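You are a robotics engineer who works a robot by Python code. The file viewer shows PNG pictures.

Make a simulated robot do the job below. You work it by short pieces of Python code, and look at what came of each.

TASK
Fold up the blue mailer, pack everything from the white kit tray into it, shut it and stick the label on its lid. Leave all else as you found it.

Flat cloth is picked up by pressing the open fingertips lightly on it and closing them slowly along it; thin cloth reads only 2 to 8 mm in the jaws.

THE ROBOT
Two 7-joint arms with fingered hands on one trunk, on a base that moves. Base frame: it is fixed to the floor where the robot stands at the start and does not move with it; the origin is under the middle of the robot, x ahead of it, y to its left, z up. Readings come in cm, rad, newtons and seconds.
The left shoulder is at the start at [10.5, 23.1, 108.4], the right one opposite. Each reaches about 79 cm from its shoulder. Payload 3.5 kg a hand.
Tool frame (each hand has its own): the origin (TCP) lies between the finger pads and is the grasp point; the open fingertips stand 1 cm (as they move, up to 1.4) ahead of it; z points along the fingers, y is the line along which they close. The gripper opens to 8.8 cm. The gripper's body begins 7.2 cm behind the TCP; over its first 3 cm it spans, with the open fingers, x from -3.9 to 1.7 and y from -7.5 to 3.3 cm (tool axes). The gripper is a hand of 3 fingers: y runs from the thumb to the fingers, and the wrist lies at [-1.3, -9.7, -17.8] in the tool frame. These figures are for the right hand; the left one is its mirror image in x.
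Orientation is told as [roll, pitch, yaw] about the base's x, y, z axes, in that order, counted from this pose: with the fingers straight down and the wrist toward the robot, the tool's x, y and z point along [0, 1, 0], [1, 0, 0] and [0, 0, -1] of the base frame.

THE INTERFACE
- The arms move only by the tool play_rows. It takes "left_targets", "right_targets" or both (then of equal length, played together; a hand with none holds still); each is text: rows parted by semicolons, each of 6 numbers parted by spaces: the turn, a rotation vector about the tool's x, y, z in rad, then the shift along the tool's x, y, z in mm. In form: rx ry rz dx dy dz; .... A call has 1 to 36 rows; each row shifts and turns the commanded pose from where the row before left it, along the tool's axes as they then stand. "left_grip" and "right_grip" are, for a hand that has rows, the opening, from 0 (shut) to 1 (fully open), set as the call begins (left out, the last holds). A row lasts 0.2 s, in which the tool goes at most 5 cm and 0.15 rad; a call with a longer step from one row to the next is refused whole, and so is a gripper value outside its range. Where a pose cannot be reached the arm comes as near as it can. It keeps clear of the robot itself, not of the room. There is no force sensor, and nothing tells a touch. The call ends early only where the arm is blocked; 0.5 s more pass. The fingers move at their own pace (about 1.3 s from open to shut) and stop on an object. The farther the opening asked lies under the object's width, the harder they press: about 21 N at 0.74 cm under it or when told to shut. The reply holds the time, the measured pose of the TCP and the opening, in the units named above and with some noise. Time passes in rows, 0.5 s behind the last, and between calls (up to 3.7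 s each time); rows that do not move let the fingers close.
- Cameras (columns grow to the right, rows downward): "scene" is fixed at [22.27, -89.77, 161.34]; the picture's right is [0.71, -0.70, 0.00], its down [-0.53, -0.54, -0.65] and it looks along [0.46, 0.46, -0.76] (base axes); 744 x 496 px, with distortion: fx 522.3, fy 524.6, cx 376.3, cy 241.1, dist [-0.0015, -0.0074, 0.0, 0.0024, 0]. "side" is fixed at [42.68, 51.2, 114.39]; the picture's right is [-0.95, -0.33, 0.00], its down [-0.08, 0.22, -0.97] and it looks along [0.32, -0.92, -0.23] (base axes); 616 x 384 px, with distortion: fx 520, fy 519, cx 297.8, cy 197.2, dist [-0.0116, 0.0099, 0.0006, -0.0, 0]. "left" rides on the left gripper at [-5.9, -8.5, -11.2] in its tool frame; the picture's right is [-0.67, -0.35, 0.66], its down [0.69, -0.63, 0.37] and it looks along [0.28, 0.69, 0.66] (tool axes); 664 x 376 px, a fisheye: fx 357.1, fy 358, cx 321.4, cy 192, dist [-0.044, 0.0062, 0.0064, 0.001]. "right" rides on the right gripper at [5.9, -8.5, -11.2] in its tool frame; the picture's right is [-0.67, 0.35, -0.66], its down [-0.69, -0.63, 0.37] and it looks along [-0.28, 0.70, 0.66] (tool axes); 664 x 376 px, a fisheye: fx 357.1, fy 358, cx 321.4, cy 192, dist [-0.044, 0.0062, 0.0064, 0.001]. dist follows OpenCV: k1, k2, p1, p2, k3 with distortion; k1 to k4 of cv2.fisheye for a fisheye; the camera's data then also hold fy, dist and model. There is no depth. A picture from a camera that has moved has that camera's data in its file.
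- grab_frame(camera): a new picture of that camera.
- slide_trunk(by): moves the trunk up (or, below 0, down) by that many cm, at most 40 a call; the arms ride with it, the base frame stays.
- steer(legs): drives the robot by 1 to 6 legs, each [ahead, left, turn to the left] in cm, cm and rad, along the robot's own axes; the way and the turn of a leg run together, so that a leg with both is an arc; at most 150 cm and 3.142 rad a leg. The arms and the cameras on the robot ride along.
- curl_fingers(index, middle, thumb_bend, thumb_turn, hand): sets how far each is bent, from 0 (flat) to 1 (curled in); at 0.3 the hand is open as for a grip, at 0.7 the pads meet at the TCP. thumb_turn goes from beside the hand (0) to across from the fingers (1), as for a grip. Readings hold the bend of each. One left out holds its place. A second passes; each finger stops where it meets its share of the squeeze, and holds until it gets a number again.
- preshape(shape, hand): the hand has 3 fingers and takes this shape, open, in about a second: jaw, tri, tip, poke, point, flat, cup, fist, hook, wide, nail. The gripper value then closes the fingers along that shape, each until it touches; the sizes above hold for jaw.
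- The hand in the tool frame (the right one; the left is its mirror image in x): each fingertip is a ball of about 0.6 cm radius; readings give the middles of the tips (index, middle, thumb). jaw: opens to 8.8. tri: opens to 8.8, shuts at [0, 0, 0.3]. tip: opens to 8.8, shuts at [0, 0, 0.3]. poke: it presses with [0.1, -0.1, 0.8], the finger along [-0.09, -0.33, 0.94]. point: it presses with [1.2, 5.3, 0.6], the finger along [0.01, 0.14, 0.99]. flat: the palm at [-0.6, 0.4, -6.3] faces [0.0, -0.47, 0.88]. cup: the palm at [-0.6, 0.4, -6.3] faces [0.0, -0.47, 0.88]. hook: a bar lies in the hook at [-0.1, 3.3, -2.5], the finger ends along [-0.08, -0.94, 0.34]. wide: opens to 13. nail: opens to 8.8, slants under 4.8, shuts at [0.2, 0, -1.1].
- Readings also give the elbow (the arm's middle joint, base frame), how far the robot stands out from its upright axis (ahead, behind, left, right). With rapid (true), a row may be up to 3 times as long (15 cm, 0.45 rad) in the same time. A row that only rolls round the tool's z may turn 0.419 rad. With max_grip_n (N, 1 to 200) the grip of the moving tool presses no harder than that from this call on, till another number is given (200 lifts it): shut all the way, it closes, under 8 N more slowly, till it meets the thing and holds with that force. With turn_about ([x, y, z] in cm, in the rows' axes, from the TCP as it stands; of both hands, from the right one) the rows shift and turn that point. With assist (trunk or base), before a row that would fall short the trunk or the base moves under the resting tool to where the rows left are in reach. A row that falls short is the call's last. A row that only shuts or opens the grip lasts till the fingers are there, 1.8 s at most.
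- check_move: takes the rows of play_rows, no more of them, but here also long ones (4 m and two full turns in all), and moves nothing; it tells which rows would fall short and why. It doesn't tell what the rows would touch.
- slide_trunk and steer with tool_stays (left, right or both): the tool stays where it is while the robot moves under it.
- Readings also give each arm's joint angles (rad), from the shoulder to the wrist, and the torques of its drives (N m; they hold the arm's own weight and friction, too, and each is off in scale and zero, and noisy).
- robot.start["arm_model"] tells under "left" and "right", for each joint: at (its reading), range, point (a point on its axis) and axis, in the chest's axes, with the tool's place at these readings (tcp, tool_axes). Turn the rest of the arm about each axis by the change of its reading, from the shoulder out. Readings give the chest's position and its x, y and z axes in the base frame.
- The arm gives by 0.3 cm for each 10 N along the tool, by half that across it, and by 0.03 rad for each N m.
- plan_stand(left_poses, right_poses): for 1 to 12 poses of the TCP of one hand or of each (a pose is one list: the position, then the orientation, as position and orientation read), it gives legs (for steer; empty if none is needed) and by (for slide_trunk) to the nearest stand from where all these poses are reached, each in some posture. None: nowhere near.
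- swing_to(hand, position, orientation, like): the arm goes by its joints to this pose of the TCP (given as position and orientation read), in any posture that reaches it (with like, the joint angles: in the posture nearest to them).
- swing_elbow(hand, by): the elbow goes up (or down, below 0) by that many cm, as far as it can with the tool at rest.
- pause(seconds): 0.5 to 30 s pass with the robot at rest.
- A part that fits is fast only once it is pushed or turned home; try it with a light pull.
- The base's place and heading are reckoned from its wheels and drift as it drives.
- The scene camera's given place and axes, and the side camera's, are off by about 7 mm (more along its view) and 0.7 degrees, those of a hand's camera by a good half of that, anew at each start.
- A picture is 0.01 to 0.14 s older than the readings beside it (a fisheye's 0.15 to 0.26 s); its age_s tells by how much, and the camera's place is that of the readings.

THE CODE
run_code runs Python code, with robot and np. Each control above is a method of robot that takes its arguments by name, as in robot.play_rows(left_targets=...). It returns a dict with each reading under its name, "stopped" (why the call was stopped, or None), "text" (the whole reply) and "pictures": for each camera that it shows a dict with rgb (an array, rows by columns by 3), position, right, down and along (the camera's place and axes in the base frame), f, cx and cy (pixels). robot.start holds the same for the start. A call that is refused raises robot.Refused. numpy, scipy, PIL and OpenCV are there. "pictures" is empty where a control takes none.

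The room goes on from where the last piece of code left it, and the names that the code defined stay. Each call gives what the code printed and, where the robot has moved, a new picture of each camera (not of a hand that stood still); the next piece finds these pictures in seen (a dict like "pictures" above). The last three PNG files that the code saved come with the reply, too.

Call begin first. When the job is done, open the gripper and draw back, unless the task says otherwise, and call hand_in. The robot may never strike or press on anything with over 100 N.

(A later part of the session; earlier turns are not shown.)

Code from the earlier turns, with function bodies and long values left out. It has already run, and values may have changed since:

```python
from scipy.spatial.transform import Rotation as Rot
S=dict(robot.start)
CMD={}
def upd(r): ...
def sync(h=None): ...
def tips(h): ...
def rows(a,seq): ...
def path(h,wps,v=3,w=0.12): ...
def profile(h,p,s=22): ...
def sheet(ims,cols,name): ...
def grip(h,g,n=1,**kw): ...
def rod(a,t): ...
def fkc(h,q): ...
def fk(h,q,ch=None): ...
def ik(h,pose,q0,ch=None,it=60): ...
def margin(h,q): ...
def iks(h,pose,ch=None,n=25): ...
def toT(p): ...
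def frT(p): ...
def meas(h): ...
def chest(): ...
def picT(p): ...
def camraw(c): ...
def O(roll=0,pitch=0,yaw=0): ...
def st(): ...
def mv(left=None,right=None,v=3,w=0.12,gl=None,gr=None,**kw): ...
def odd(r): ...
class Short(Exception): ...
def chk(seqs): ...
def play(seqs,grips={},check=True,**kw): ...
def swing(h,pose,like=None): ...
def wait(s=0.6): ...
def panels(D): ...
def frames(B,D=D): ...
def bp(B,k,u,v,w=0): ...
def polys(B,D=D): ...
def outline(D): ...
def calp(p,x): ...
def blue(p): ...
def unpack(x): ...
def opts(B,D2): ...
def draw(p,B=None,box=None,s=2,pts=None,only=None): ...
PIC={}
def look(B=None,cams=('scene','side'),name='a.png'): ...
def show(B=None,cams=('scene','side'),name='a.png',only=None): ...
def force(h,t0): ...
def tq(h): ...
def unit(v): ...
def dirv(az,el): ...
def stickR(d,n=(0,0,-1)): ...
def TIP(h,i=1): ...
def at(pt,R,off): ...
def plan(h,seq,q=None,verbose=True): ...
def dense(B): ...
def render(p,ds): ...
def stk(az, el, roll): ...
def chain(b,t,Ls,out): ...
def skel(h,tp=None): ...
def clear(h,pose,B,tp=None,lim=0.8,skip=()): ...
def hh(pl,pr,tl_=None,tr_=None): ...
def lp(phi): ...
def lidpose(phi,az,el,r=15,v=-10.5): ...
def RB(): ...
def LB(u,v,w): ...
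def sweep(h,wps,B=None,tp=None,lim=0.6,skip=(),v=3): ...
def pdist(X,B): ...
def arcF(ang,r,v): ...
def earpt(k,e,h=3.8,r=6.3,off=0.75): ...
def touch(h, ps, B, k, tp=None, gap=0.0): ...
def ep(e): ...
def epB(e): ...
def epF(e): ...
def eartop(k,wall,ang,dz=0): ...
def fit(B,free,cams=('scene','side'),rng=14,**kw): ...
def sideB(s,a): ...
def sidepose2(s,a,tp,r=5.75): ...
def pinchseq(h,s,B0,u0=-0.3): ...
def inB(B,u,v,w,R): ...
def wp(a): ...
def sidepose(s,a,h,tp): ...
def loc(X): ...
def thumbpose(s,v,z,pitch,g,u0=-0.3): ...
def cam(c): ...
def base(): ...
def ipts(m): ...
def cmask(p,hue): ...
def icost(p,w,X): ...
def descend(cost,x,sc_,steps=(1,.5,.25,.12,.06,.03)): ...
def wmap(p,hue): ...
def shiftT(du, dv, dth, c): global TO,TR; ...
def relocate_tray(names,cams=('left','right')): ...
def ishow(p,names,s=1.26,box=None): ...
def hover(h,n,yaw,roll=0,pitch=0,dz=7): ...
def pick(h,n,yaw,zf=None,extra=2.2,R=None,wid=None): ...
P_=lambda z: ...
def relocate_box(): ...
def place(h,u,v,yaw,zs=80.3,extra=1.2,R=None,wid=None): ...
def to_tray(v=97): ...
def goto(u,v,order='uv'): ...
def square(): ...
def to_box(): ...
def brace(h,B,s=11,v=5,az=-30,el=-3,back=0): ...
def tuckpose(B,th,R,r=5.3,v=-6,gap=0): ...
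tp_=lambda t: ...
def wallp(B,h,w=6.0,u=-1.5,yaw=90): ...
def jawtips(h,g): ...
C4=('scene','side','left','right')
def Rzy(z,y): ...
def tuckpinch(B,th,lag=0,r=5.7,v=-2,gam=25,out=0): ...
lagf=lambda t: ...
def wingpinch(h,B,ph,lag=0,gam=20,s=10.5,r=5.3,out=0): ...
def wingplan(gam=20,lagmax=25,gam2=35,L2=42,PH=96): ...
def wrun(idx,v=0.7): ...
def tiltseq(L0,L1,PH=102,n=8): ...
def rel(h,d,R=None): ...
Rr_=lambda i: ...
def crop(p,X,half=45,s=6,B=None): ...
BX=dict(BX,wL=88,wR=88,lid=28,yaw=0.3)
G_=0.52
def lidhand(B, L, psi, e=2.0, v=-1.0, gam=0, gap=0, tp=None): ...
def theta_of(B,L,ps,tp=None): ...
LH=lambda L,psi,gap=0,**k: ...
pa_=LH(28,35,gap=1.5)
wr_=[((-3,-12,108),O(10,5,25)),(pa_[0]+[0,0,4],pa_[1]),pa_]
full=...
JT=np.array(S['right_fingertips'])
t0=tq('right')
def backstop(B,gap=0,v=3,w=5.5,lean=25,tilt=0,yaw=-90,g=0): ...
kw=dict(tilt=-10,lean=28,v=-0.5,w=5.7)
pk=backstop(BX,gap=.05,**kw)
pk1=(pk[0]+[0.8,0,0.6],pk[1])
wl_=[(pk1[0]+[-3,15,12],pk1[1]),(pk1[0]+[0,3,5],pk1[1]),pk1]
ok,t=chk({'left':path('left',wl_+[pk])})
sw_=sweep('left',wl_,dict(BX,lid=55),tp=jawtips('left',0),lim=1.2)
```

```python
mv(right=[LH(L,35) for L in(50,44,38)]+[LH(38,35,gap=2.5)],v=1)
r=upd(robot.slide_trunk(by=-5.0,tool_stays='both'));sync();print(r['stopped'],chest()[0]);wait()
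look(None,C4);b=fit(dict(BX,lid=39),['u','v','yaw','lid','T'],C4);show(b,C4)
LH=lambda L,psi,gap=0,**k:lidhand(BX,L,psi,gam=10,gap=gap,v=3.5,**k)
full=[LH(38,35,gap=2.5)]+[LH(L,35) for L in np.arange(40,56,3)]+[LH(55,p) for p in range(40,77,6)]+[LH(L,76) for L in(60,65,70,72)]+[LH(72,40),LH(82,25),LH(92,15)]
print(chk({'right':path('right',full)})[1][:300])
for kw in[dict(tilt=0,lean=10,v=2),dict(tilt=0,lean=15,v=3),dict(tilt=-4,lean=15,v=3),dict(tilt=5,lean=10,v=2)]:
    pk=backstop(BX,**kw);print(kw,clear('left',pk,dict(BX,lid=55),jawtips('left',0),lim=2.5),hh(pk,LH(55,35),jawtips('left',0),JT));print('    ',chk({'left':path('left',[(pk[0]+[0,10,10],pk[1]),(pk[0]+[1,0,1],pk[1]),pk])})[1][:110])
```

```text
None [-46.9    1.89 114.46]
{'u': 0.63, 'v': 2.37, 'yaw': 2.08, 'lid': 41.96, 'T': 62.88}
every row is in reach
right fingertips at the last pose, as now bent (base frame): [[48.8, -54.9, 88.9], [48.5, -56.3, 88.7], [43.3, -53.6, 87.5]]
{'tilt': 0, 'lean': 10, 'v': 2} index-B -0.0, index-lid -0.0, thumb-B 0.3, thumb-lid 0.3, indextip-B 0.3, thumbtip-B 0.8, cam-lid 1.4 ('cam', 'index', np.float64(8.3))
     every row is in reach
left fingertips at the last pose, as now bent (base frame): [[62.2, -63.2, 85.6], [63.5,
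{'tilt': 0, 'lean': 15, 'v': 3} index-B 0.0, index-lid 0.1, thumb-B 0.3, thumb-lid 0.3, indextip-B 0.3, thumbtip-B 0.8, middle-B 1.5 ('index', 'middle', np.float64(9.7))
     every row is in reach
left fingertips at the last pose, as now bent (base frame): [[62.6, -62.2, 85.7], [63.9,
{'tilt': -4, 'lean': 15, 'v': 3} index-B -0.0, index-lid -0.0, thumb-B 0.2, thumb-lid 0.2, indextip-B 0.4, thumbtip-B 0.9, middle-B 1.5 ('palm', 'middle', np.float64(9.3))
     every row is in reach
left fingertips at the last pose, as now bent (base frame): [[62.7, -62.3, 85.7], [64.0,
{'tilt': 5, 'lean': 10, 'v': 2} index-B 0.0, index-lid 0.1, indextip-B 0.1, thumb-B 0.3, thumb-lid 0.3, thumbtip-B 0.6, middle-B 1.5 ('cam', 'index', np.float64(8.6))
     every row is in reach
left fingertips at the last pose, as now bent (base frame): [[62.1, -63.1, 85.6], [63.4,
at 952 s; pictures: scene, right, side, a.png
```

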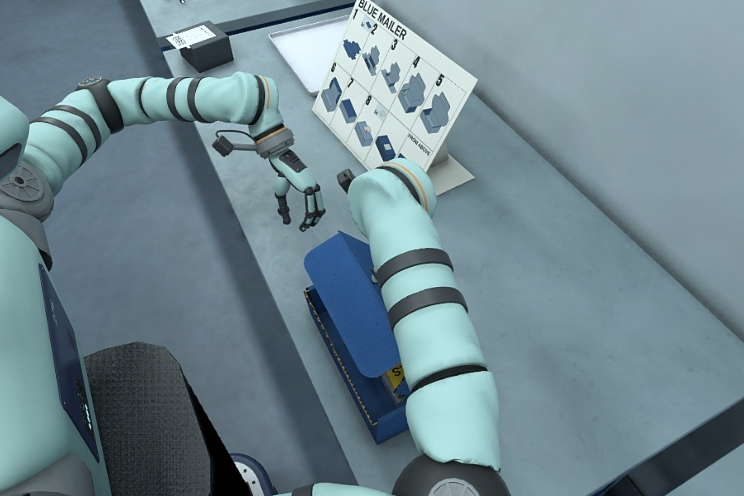

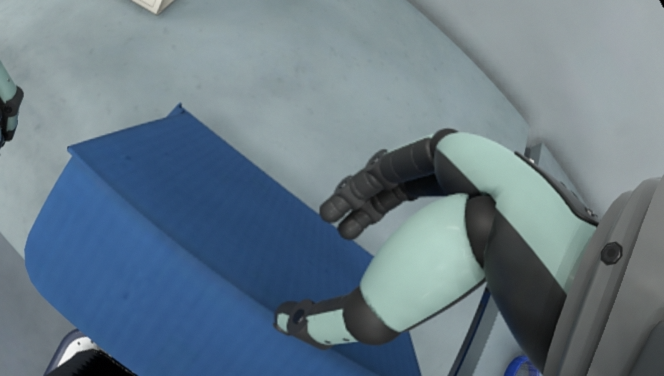

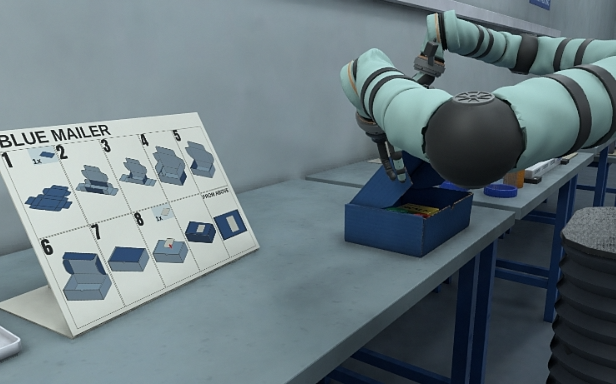

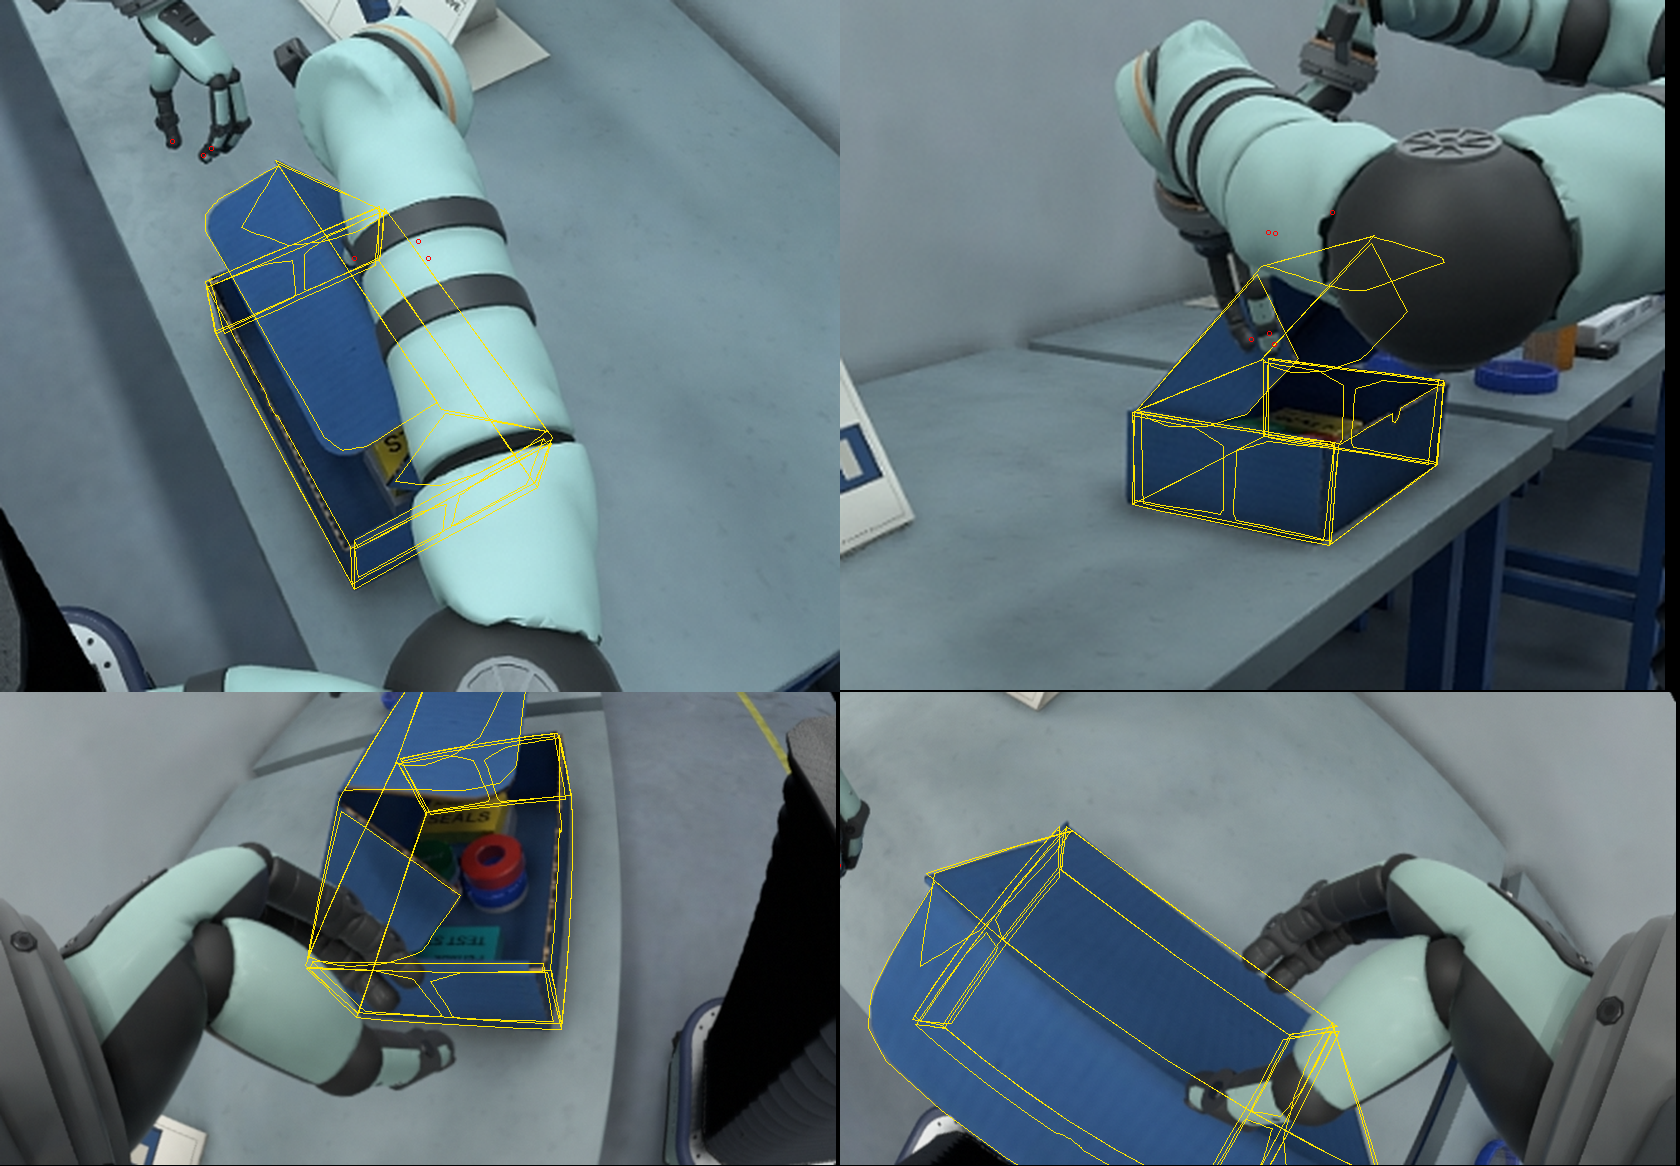

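```python
mv(right=LH(38,35,gap=2.5),v=1.5);mv(right=[LH(L,35) for L in np.arange(40,56,3)],v=0.8)
pk=backstop(BX,gap=.05,tilt=0,lean=15,v=3);pk1=(pk[0]+[0.9,0,0.6],pk[1])
wl_=[(pk1[0]+[-3,15,12],pk1[1]),(pk1[0]+[0,3,5],pk1[1]),pk1]
print(sweep('left',wl_,dict(BX,lid=55),tp=jawtips('left',0),lim=0.8))
mv(left=wl_,gl=0,v=2,max_grip_n=10);mv(left=pk,v=0.4)
play({'right':[CMD['right']]},max_grip_n=200)
mv(right=[LH(55,p) for p in(42,50,56,62,68,72,76)],v=0.6,w=.06);wait()
JT2=np.array(S['right_fingertips']);print(JT2,theta_of(BX,55,meas('right'),JT2),meas('right')[0]-CMD['right'][0])
look(dict(BX,lid=55,T=105),C4)
```

```text
[]
[[ 0.51  2.78  0.25]
 [-0.95  2.99  0.29]
 [-0.04 -2.91  0.11]] (np.float64(100.61201443758196), np.float64(4.742562724746111)) [-0.23 -0.09  0.16]
at 969 s; pictures: scene, right, left, side, a.png
```

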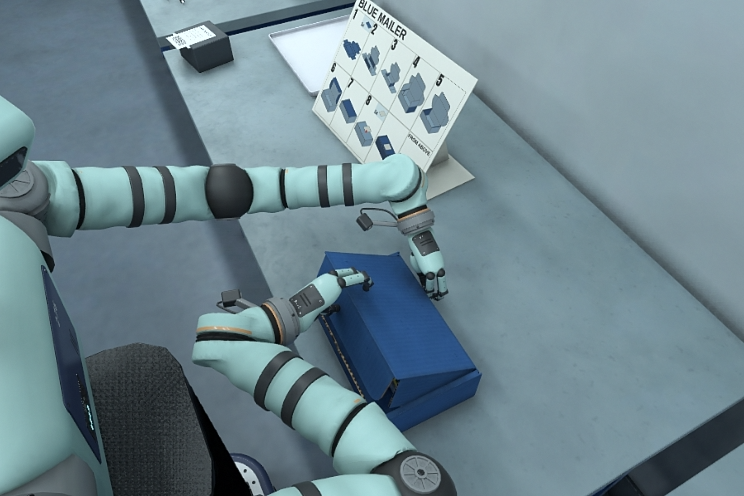

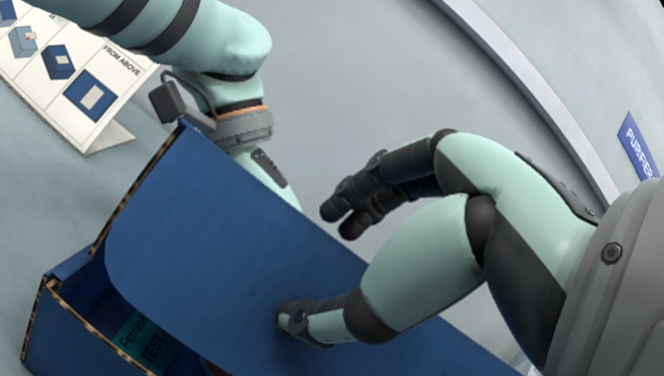

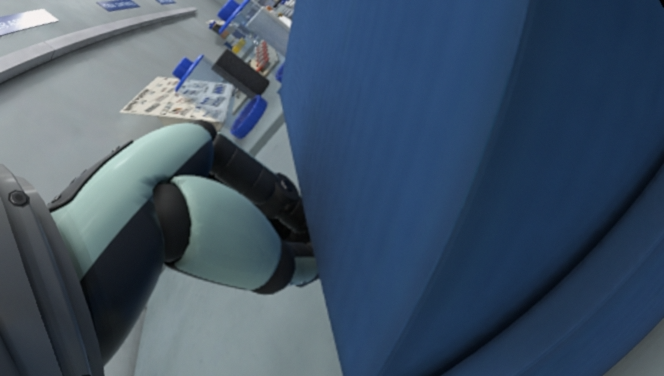

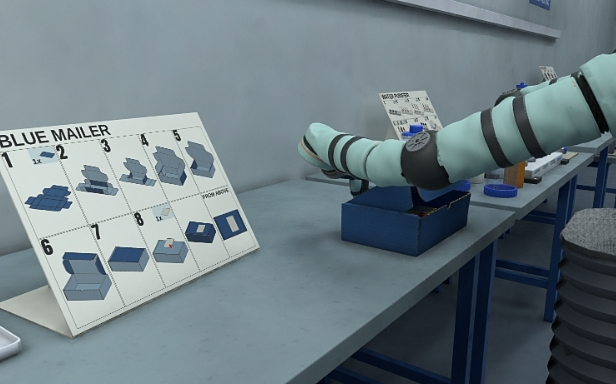

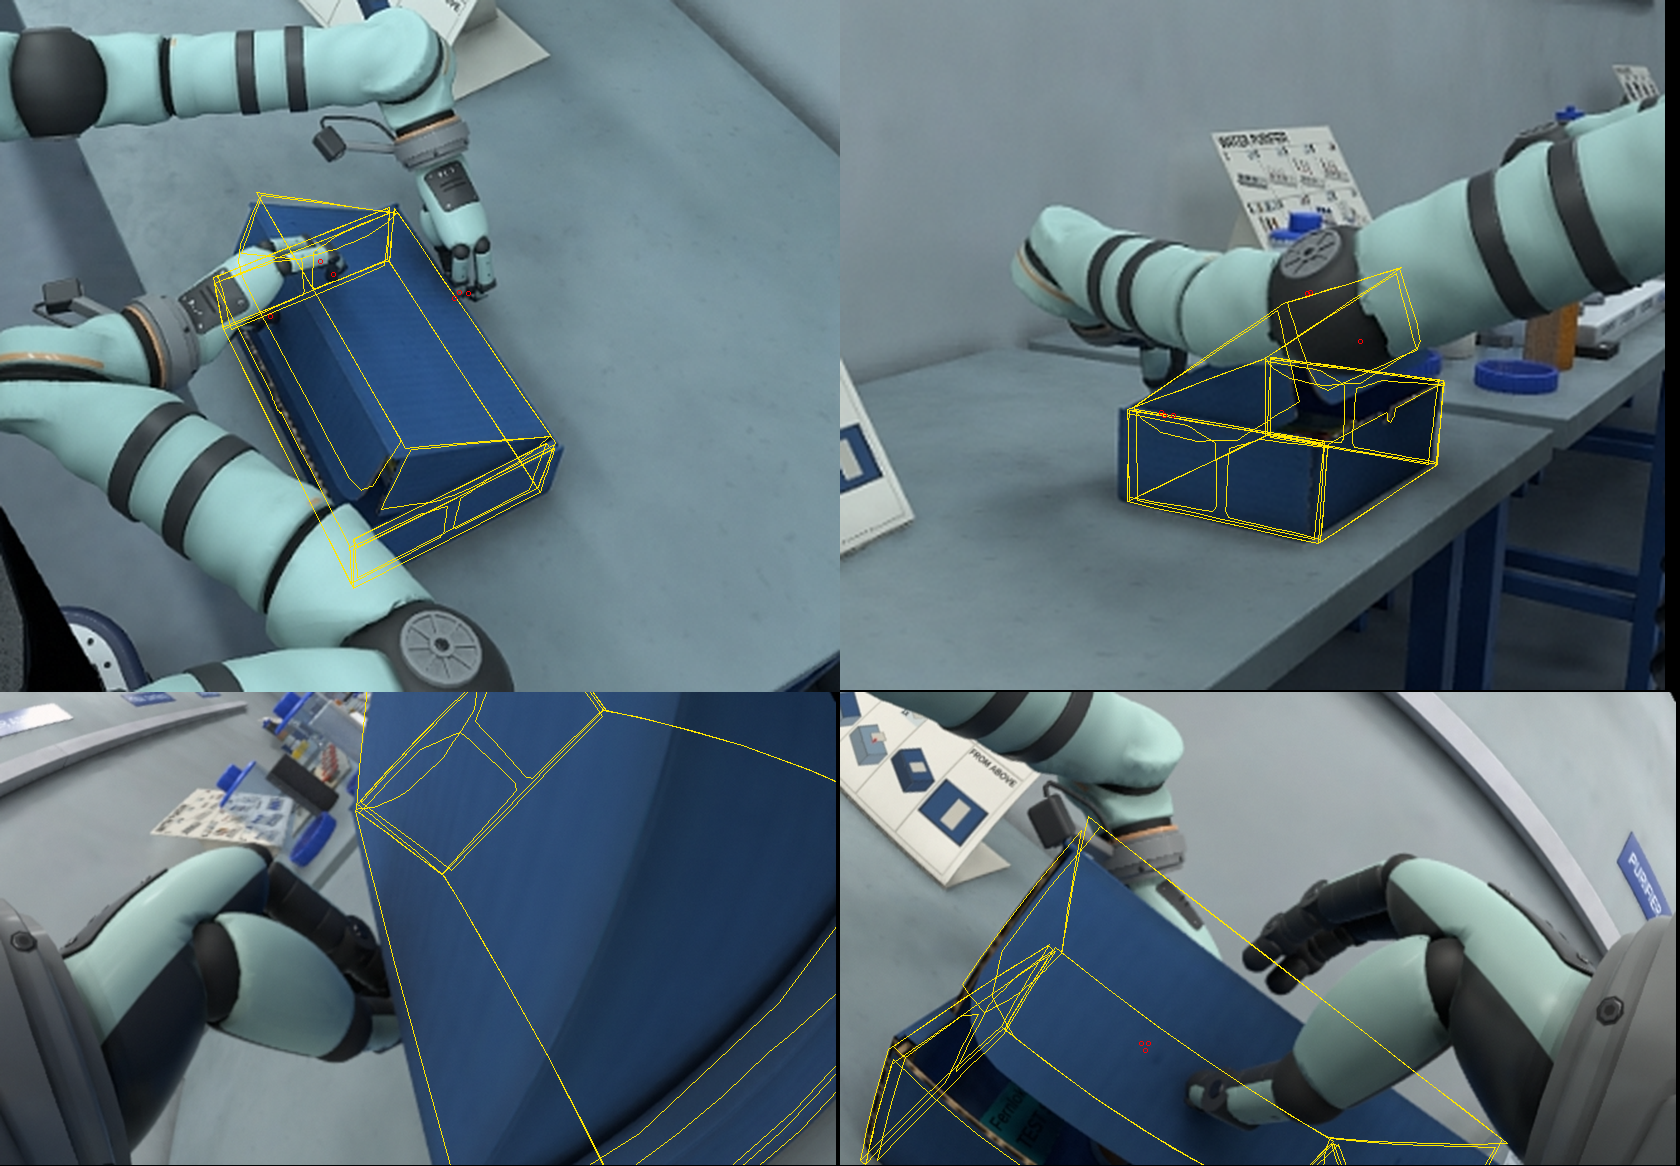

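```python
b=fit(dict(BX,u=1.7,lid=60,T=95),['u','v','yaw','lid','T'],C4);print(theta_of(b,b['lid'],meas('right'),JT2))
b2=fit(b,['u','lid','T'],('right',));b3=fit(b,['u','v','yaw','lid'],('scene',))
show(b,C4)
def tipgap(b):
    R,t=frames(b)['base'];return ((bp(b,'T',39.88,0,-.15)-t)@R).round(2),((bp(b,'F',-16.17,3,.15)-t)@R).round(2)
print(tipgap(b))
sheet([crop(PIC['side'],LB(-5,12,10),35,8),crop(PIC['scene'],LB(-5,-10,10),35,8)],2,'b.png')
```

```text
{'u': 1.58, 'v': 2.18, 'yaw': -0.08, 'lid': 60.0, 'T': 89.56}
(np.float64(90.45881174001259), np.float64(3.6769780539778223))
{'u': 1.77, 'lid': 60.0, 'T': 86.6}
{'u': 1.64, 'v': 1.99, 'yaw': -0.58, 'lid': 60.48}
(array([-9.12,  0.  , 10.53]), array([-8.43,  3.  ,  7.72]))
at 969 s; pictures: a.png, b.png
```

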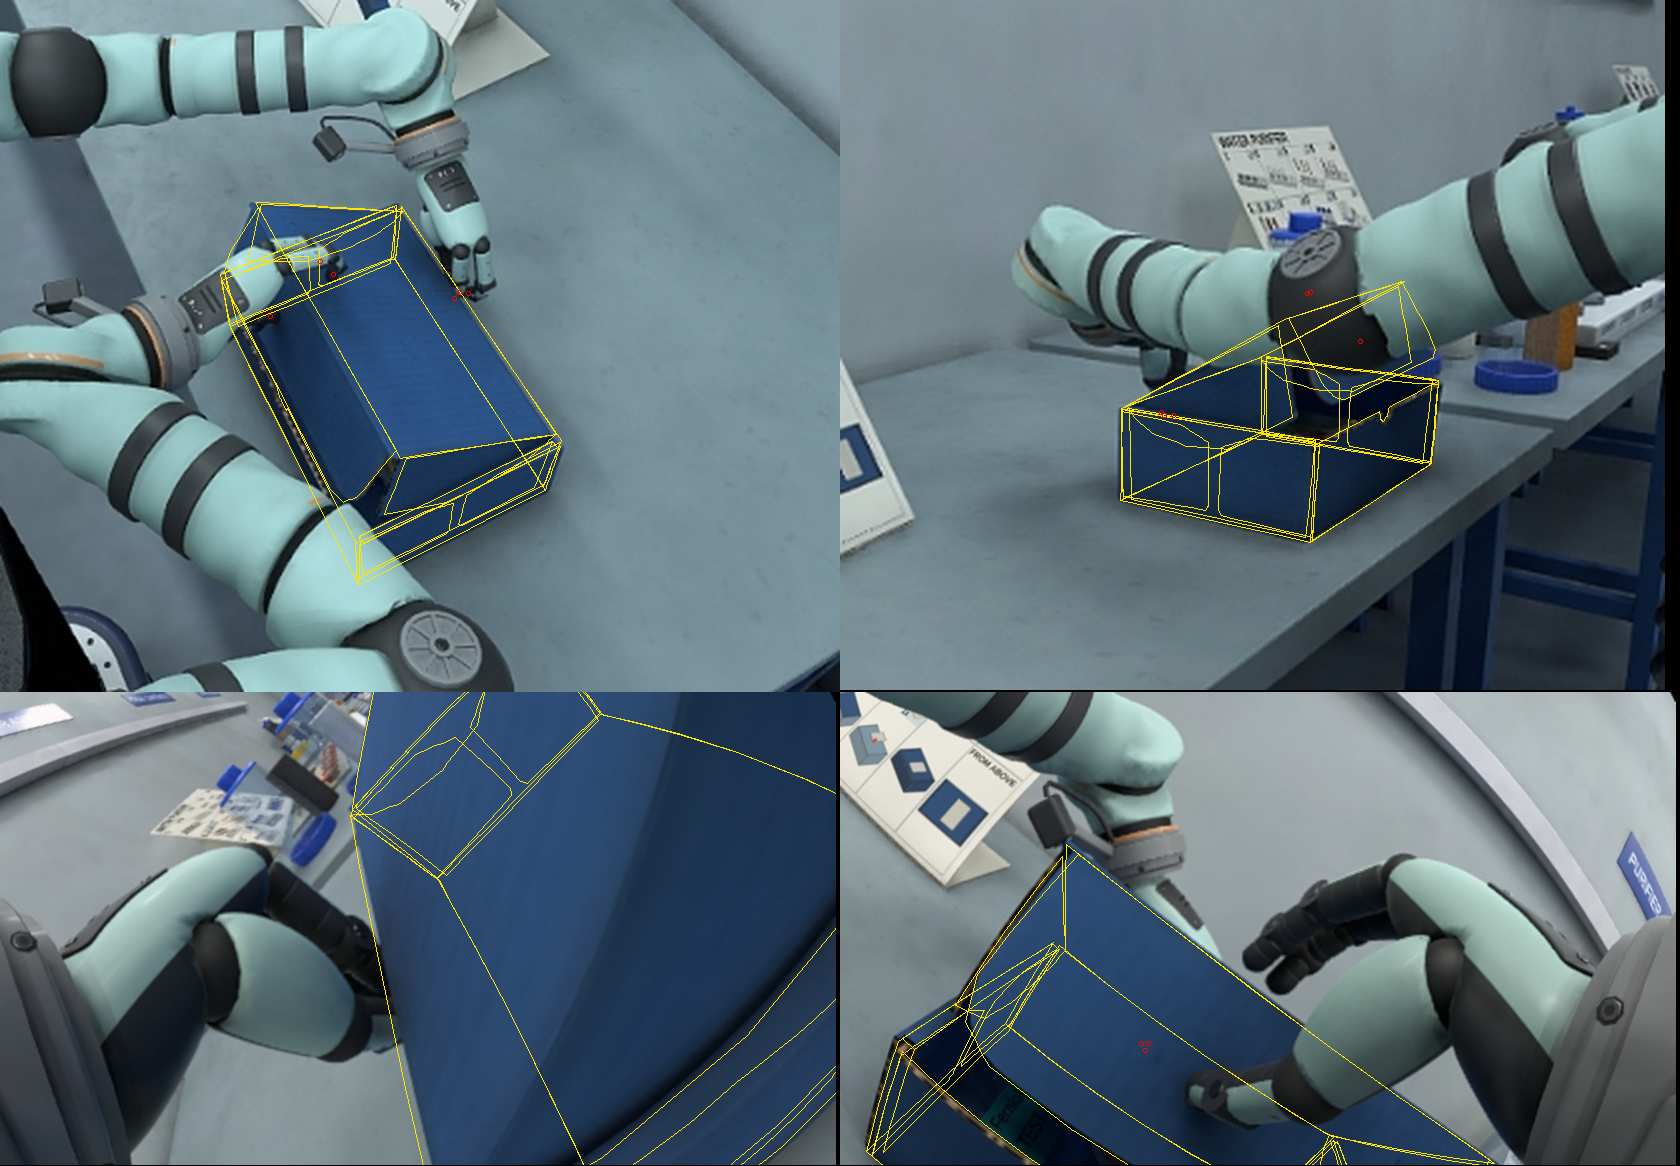

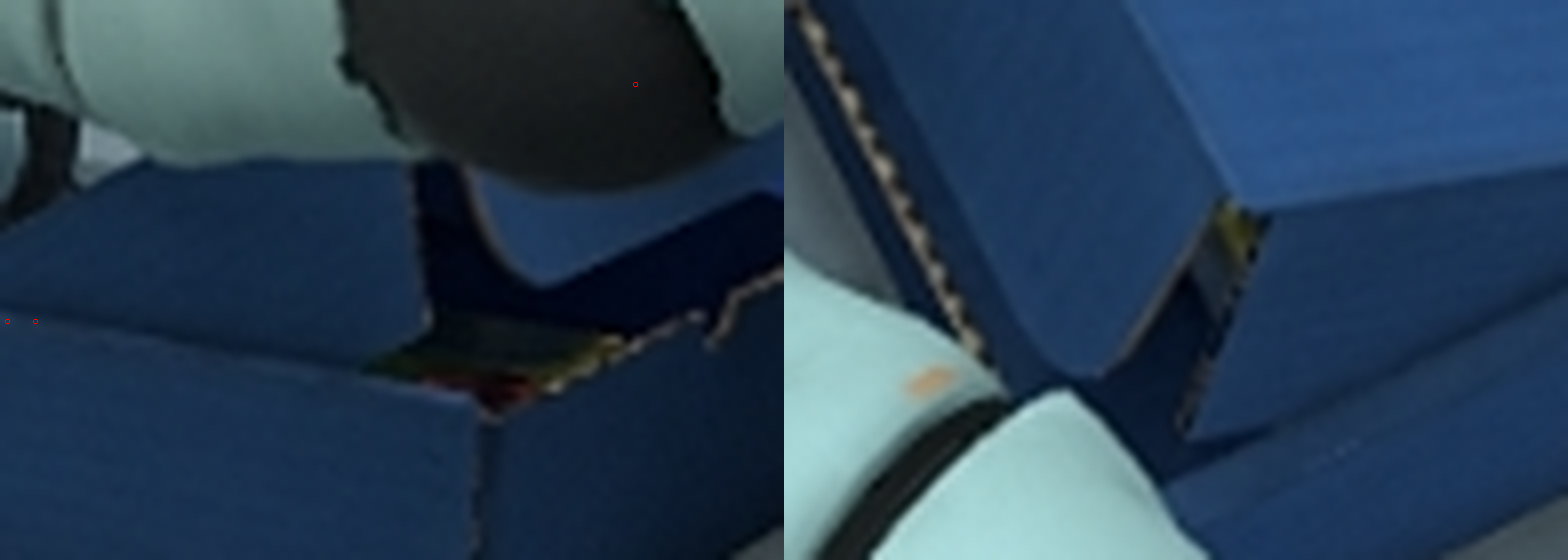

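```python
BX=dict(BX,u=1.65,v=2.1,yaw=-0.2)
print(LH(58,81)[0]-CMD['right'][0])
mv(right=LH(58,81),v=0.3,w=.04);wait()
JT2=np.array(S['right_fingertips']);print(theta_of(BX,58,meas('right'),JT2),meas('right')[0]-CMD['right'][0])
look(None,C4);b=fit(dict(BX,lid=59,T=104),['u','lid','T'],C4);print(theta_of(b,b['lid'],meas('right'),JT2),tipgap(b))
show(b,C4);sheet([crop(PIC['side'],LB(-5,12,10),35,8,b),crop(PIC['scene'],LB(-5,-10,10),35,8,b)],2,'b.png')
```

```text
[ 0.43 -0.04 -0.91]
(np.float64(108.3293346916246), np.float64(4.894320590856252)) [-0.13 -0.12  0.15]
{'u': 1.46, 'lid': 61.96, 'T': 93.44}
(np.float64(112.08133294797963), np.float64(3.68668763784575)) (array([-8.78,  0.  ,  9.67]), array([-8.43,  3.  ,  7.72]))
at 975 s; pictures: scene, right, side, a.png, b.png
```

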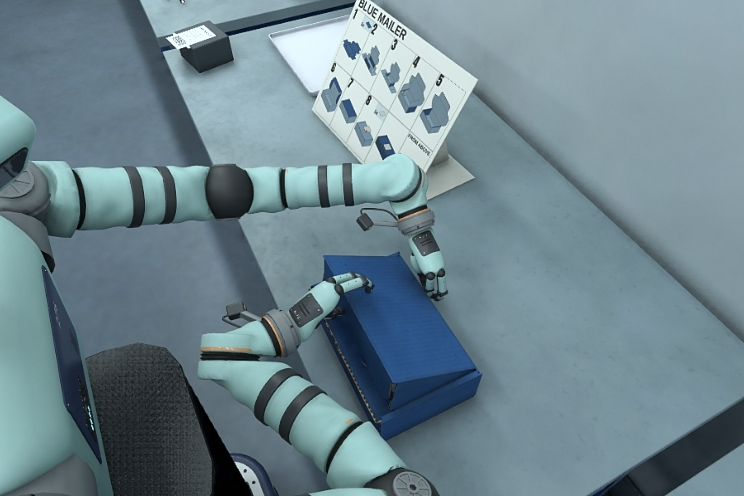

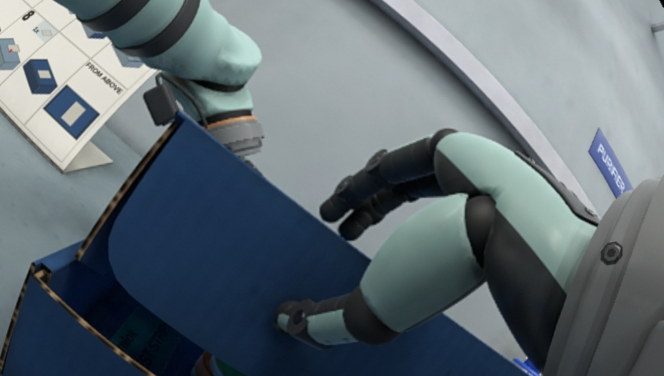

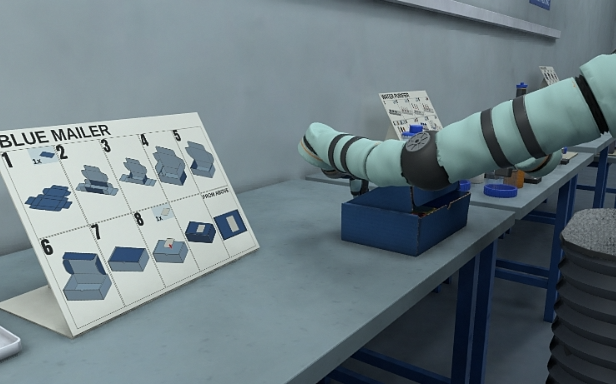

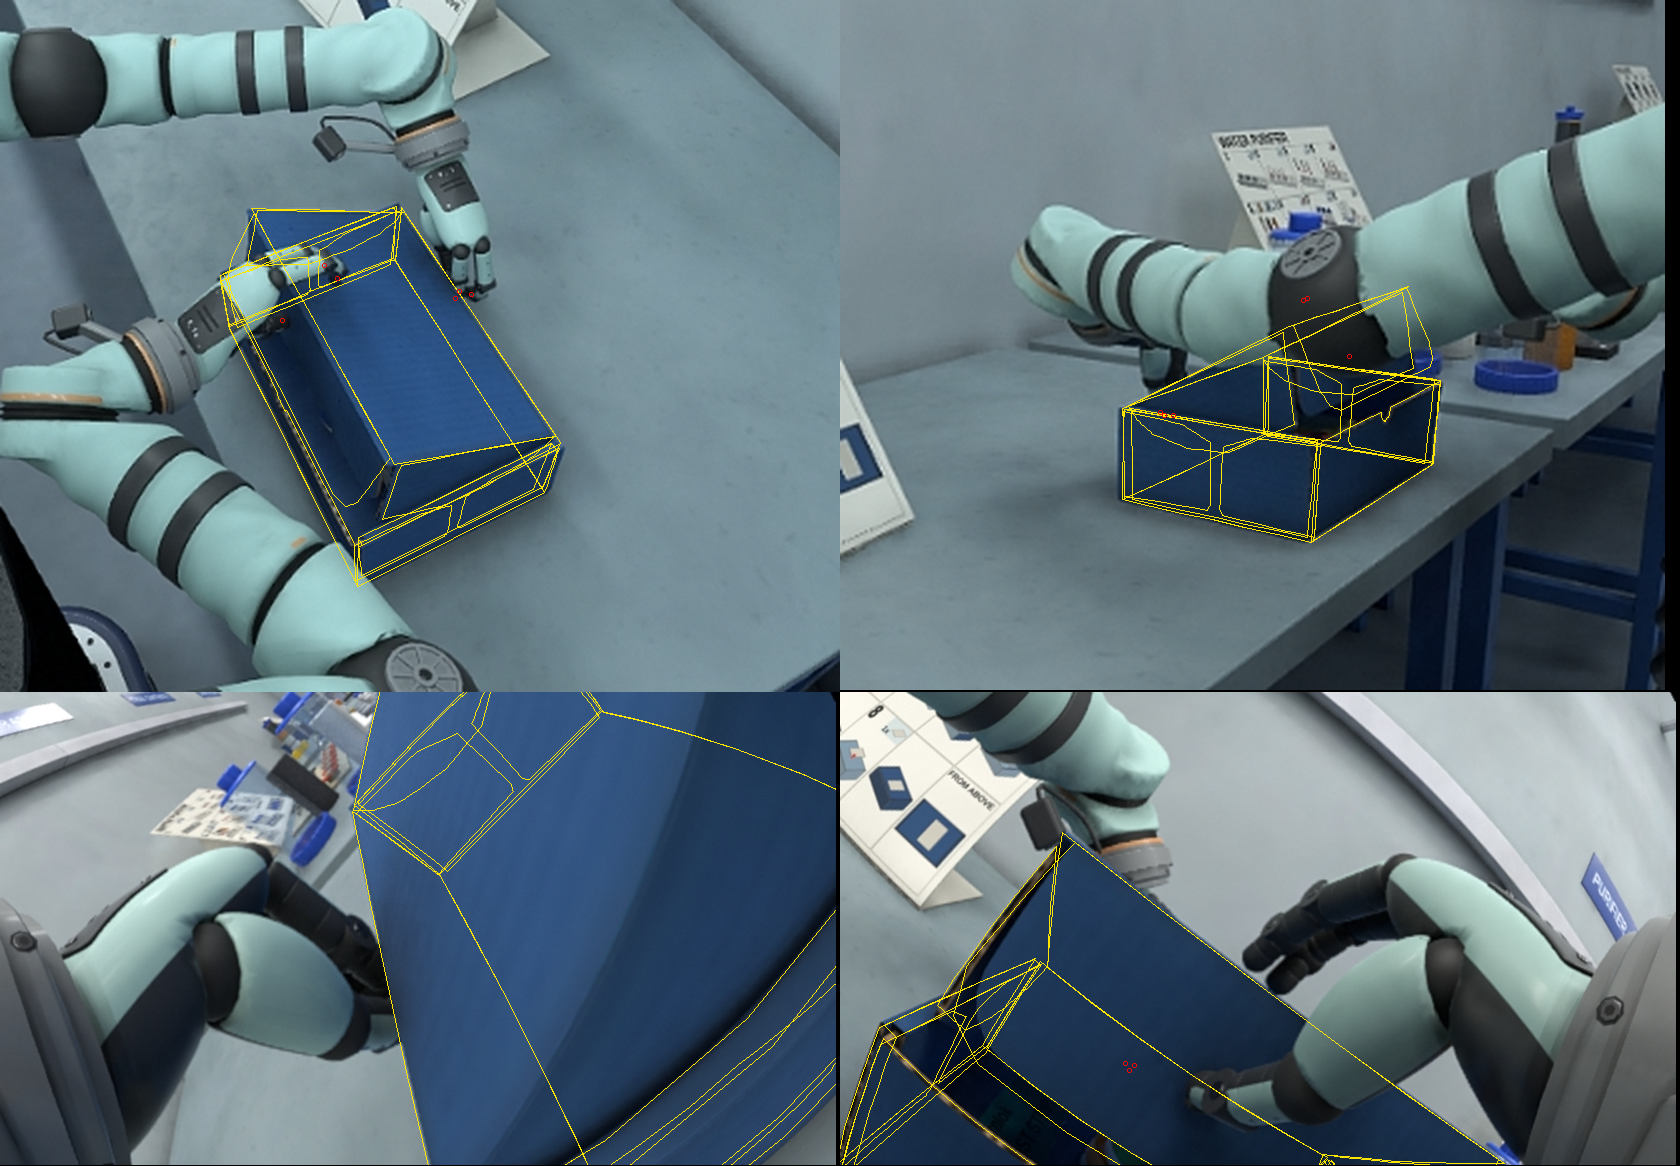

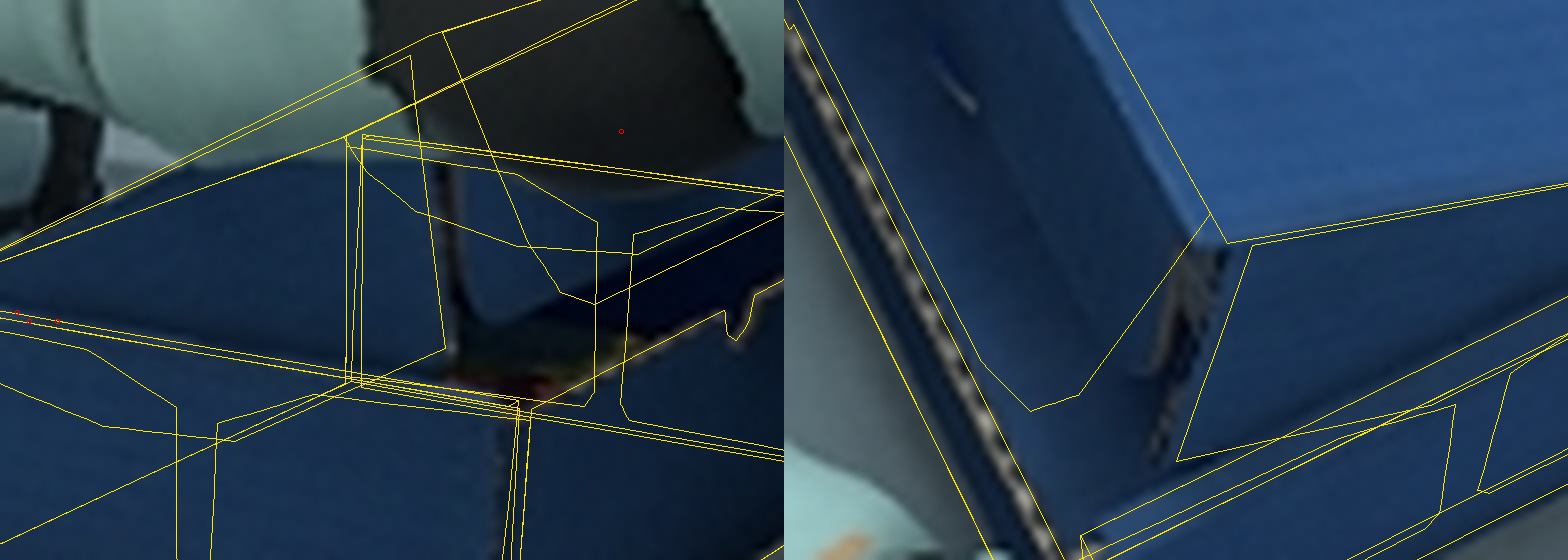

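```python
mv(right=[LH(60,79),LH(63,78),LH(66,77),LH(69,77)],v=0.4,w=.04);wait()
JT2=np.array(S['right_fingertips']);print(meas('right')[0]-CMD['right'][0],loc(tips('right')))
look(dict(BX,lid=72,T=105),C4);sheet([crop(PIC['side'],LB(-5,12,10),35,8),crop(PIC['scene'],LB(-5,-10,10),35,8)],2,'b.png')
```

```text
[-0.12 -0.25  0.01] [[-4.39  3.94 14.1 ]
 [-4.04  2.5  14.04]
 [-7.69  3.43  9.46]]
at 982 s; pictures: scene, right, side, a.png, b.png
```

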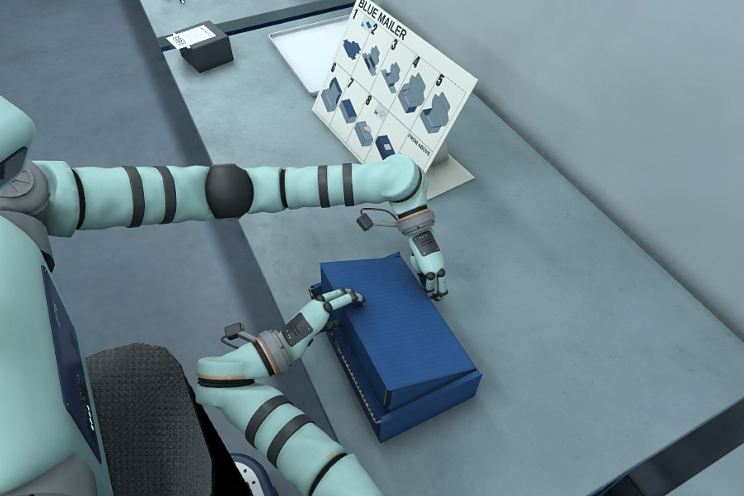

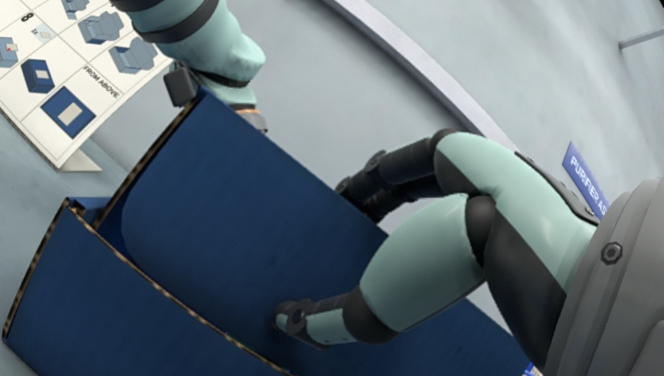

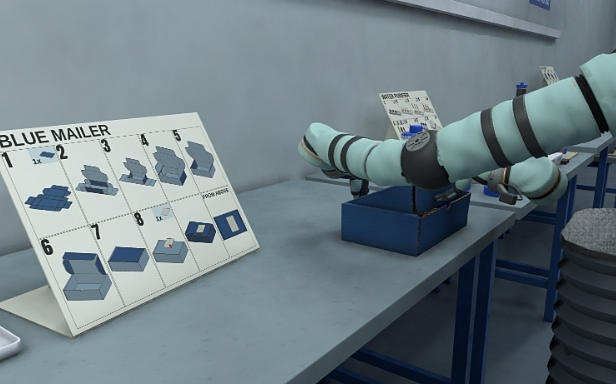

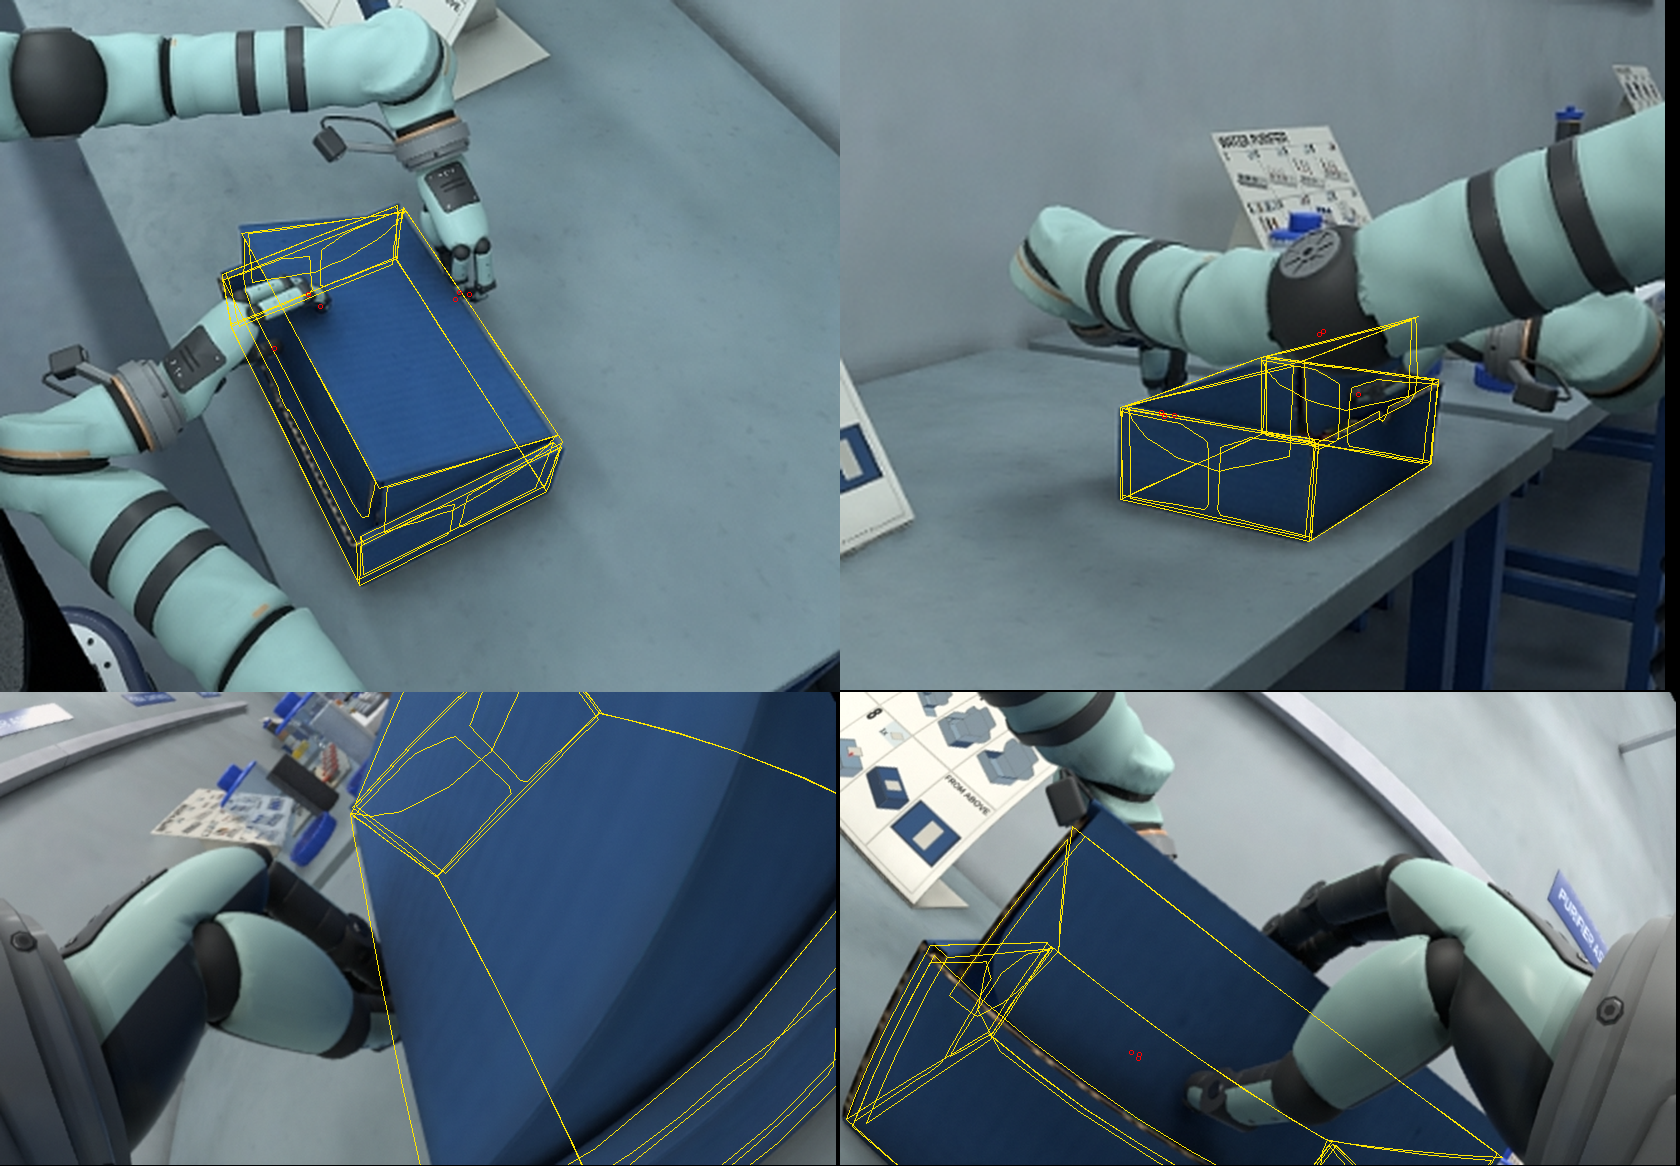

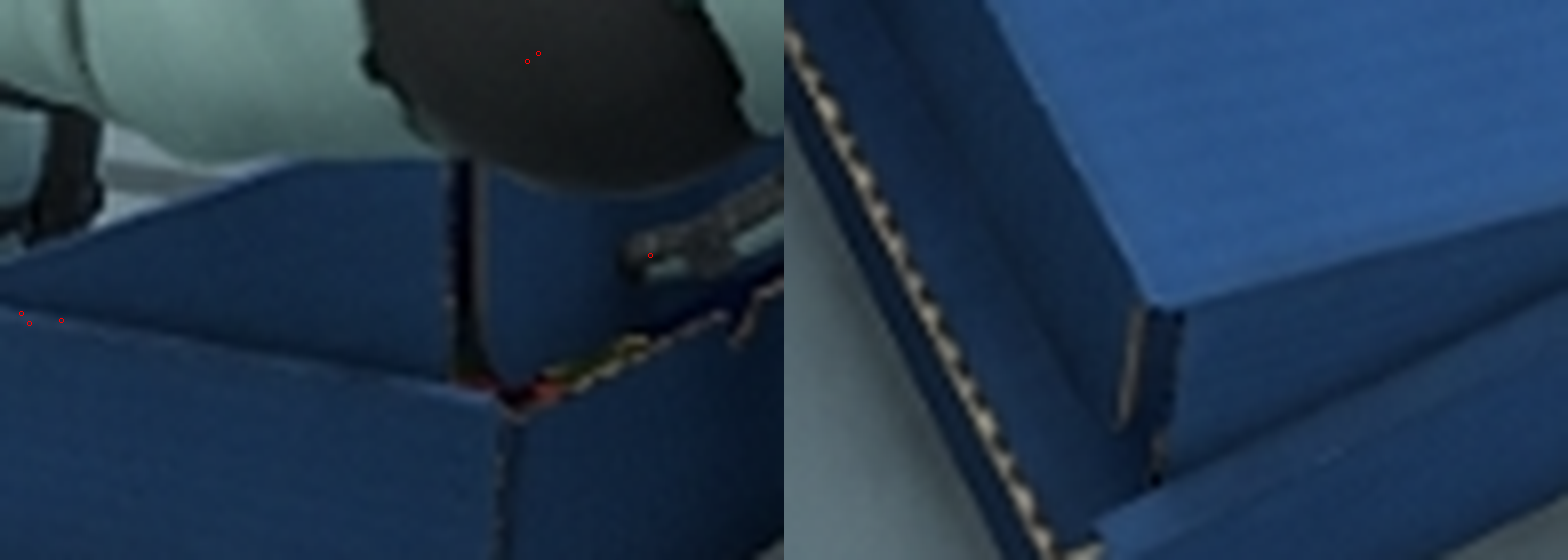

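```python
stp=[(71,76),(72.5,74),(74,69),(75.5,62),(77,54),(79,44),(82,32),(85,22)]
for L,p in stp: ps=LH(L,p);print(L,p,loc(ps[0]+ps[1]@JT2[2]).round(1),clear('right',ps,dict(BX,lid=L,T=100),JT2,lim=.5,skip=('lid',)))
mv(right=[LH(L,p) for L,p in stp],v=0.4,w=.05);wait();print(meas('right')[0]-CMD['right'][0])
look(dict(BX,lid=85,T=94),C4)
```

```text
71 76 [-7.7  3.7  8.9] thumbtip-T -0.5, thumb-T 0.0
72.5 74 [-7.9  3.7  8.6] thumbtip-T -0.3, thumb-T 0.2, thumb-F 0.4, thumbtip-F 0.4
74 69 [-8.3  3.7  8.5] thumbtip-F 0.1, thumbtip-T 0.1, thumb-F 0.3
75.5 62 [-8.9  3.7  8.5] thumbtip-F 0.1
77 54 [-9.4  3.7  8.6] 
79 44 [-10.1   3.7   8.8] 
82 32 [-10.7   3.7   8.9] 
85 22 [-11.1   3.7   8.9] 
[-0.12 -0.24 -0.01]
at 991 s; pictures: scene, right, side, a.png
```

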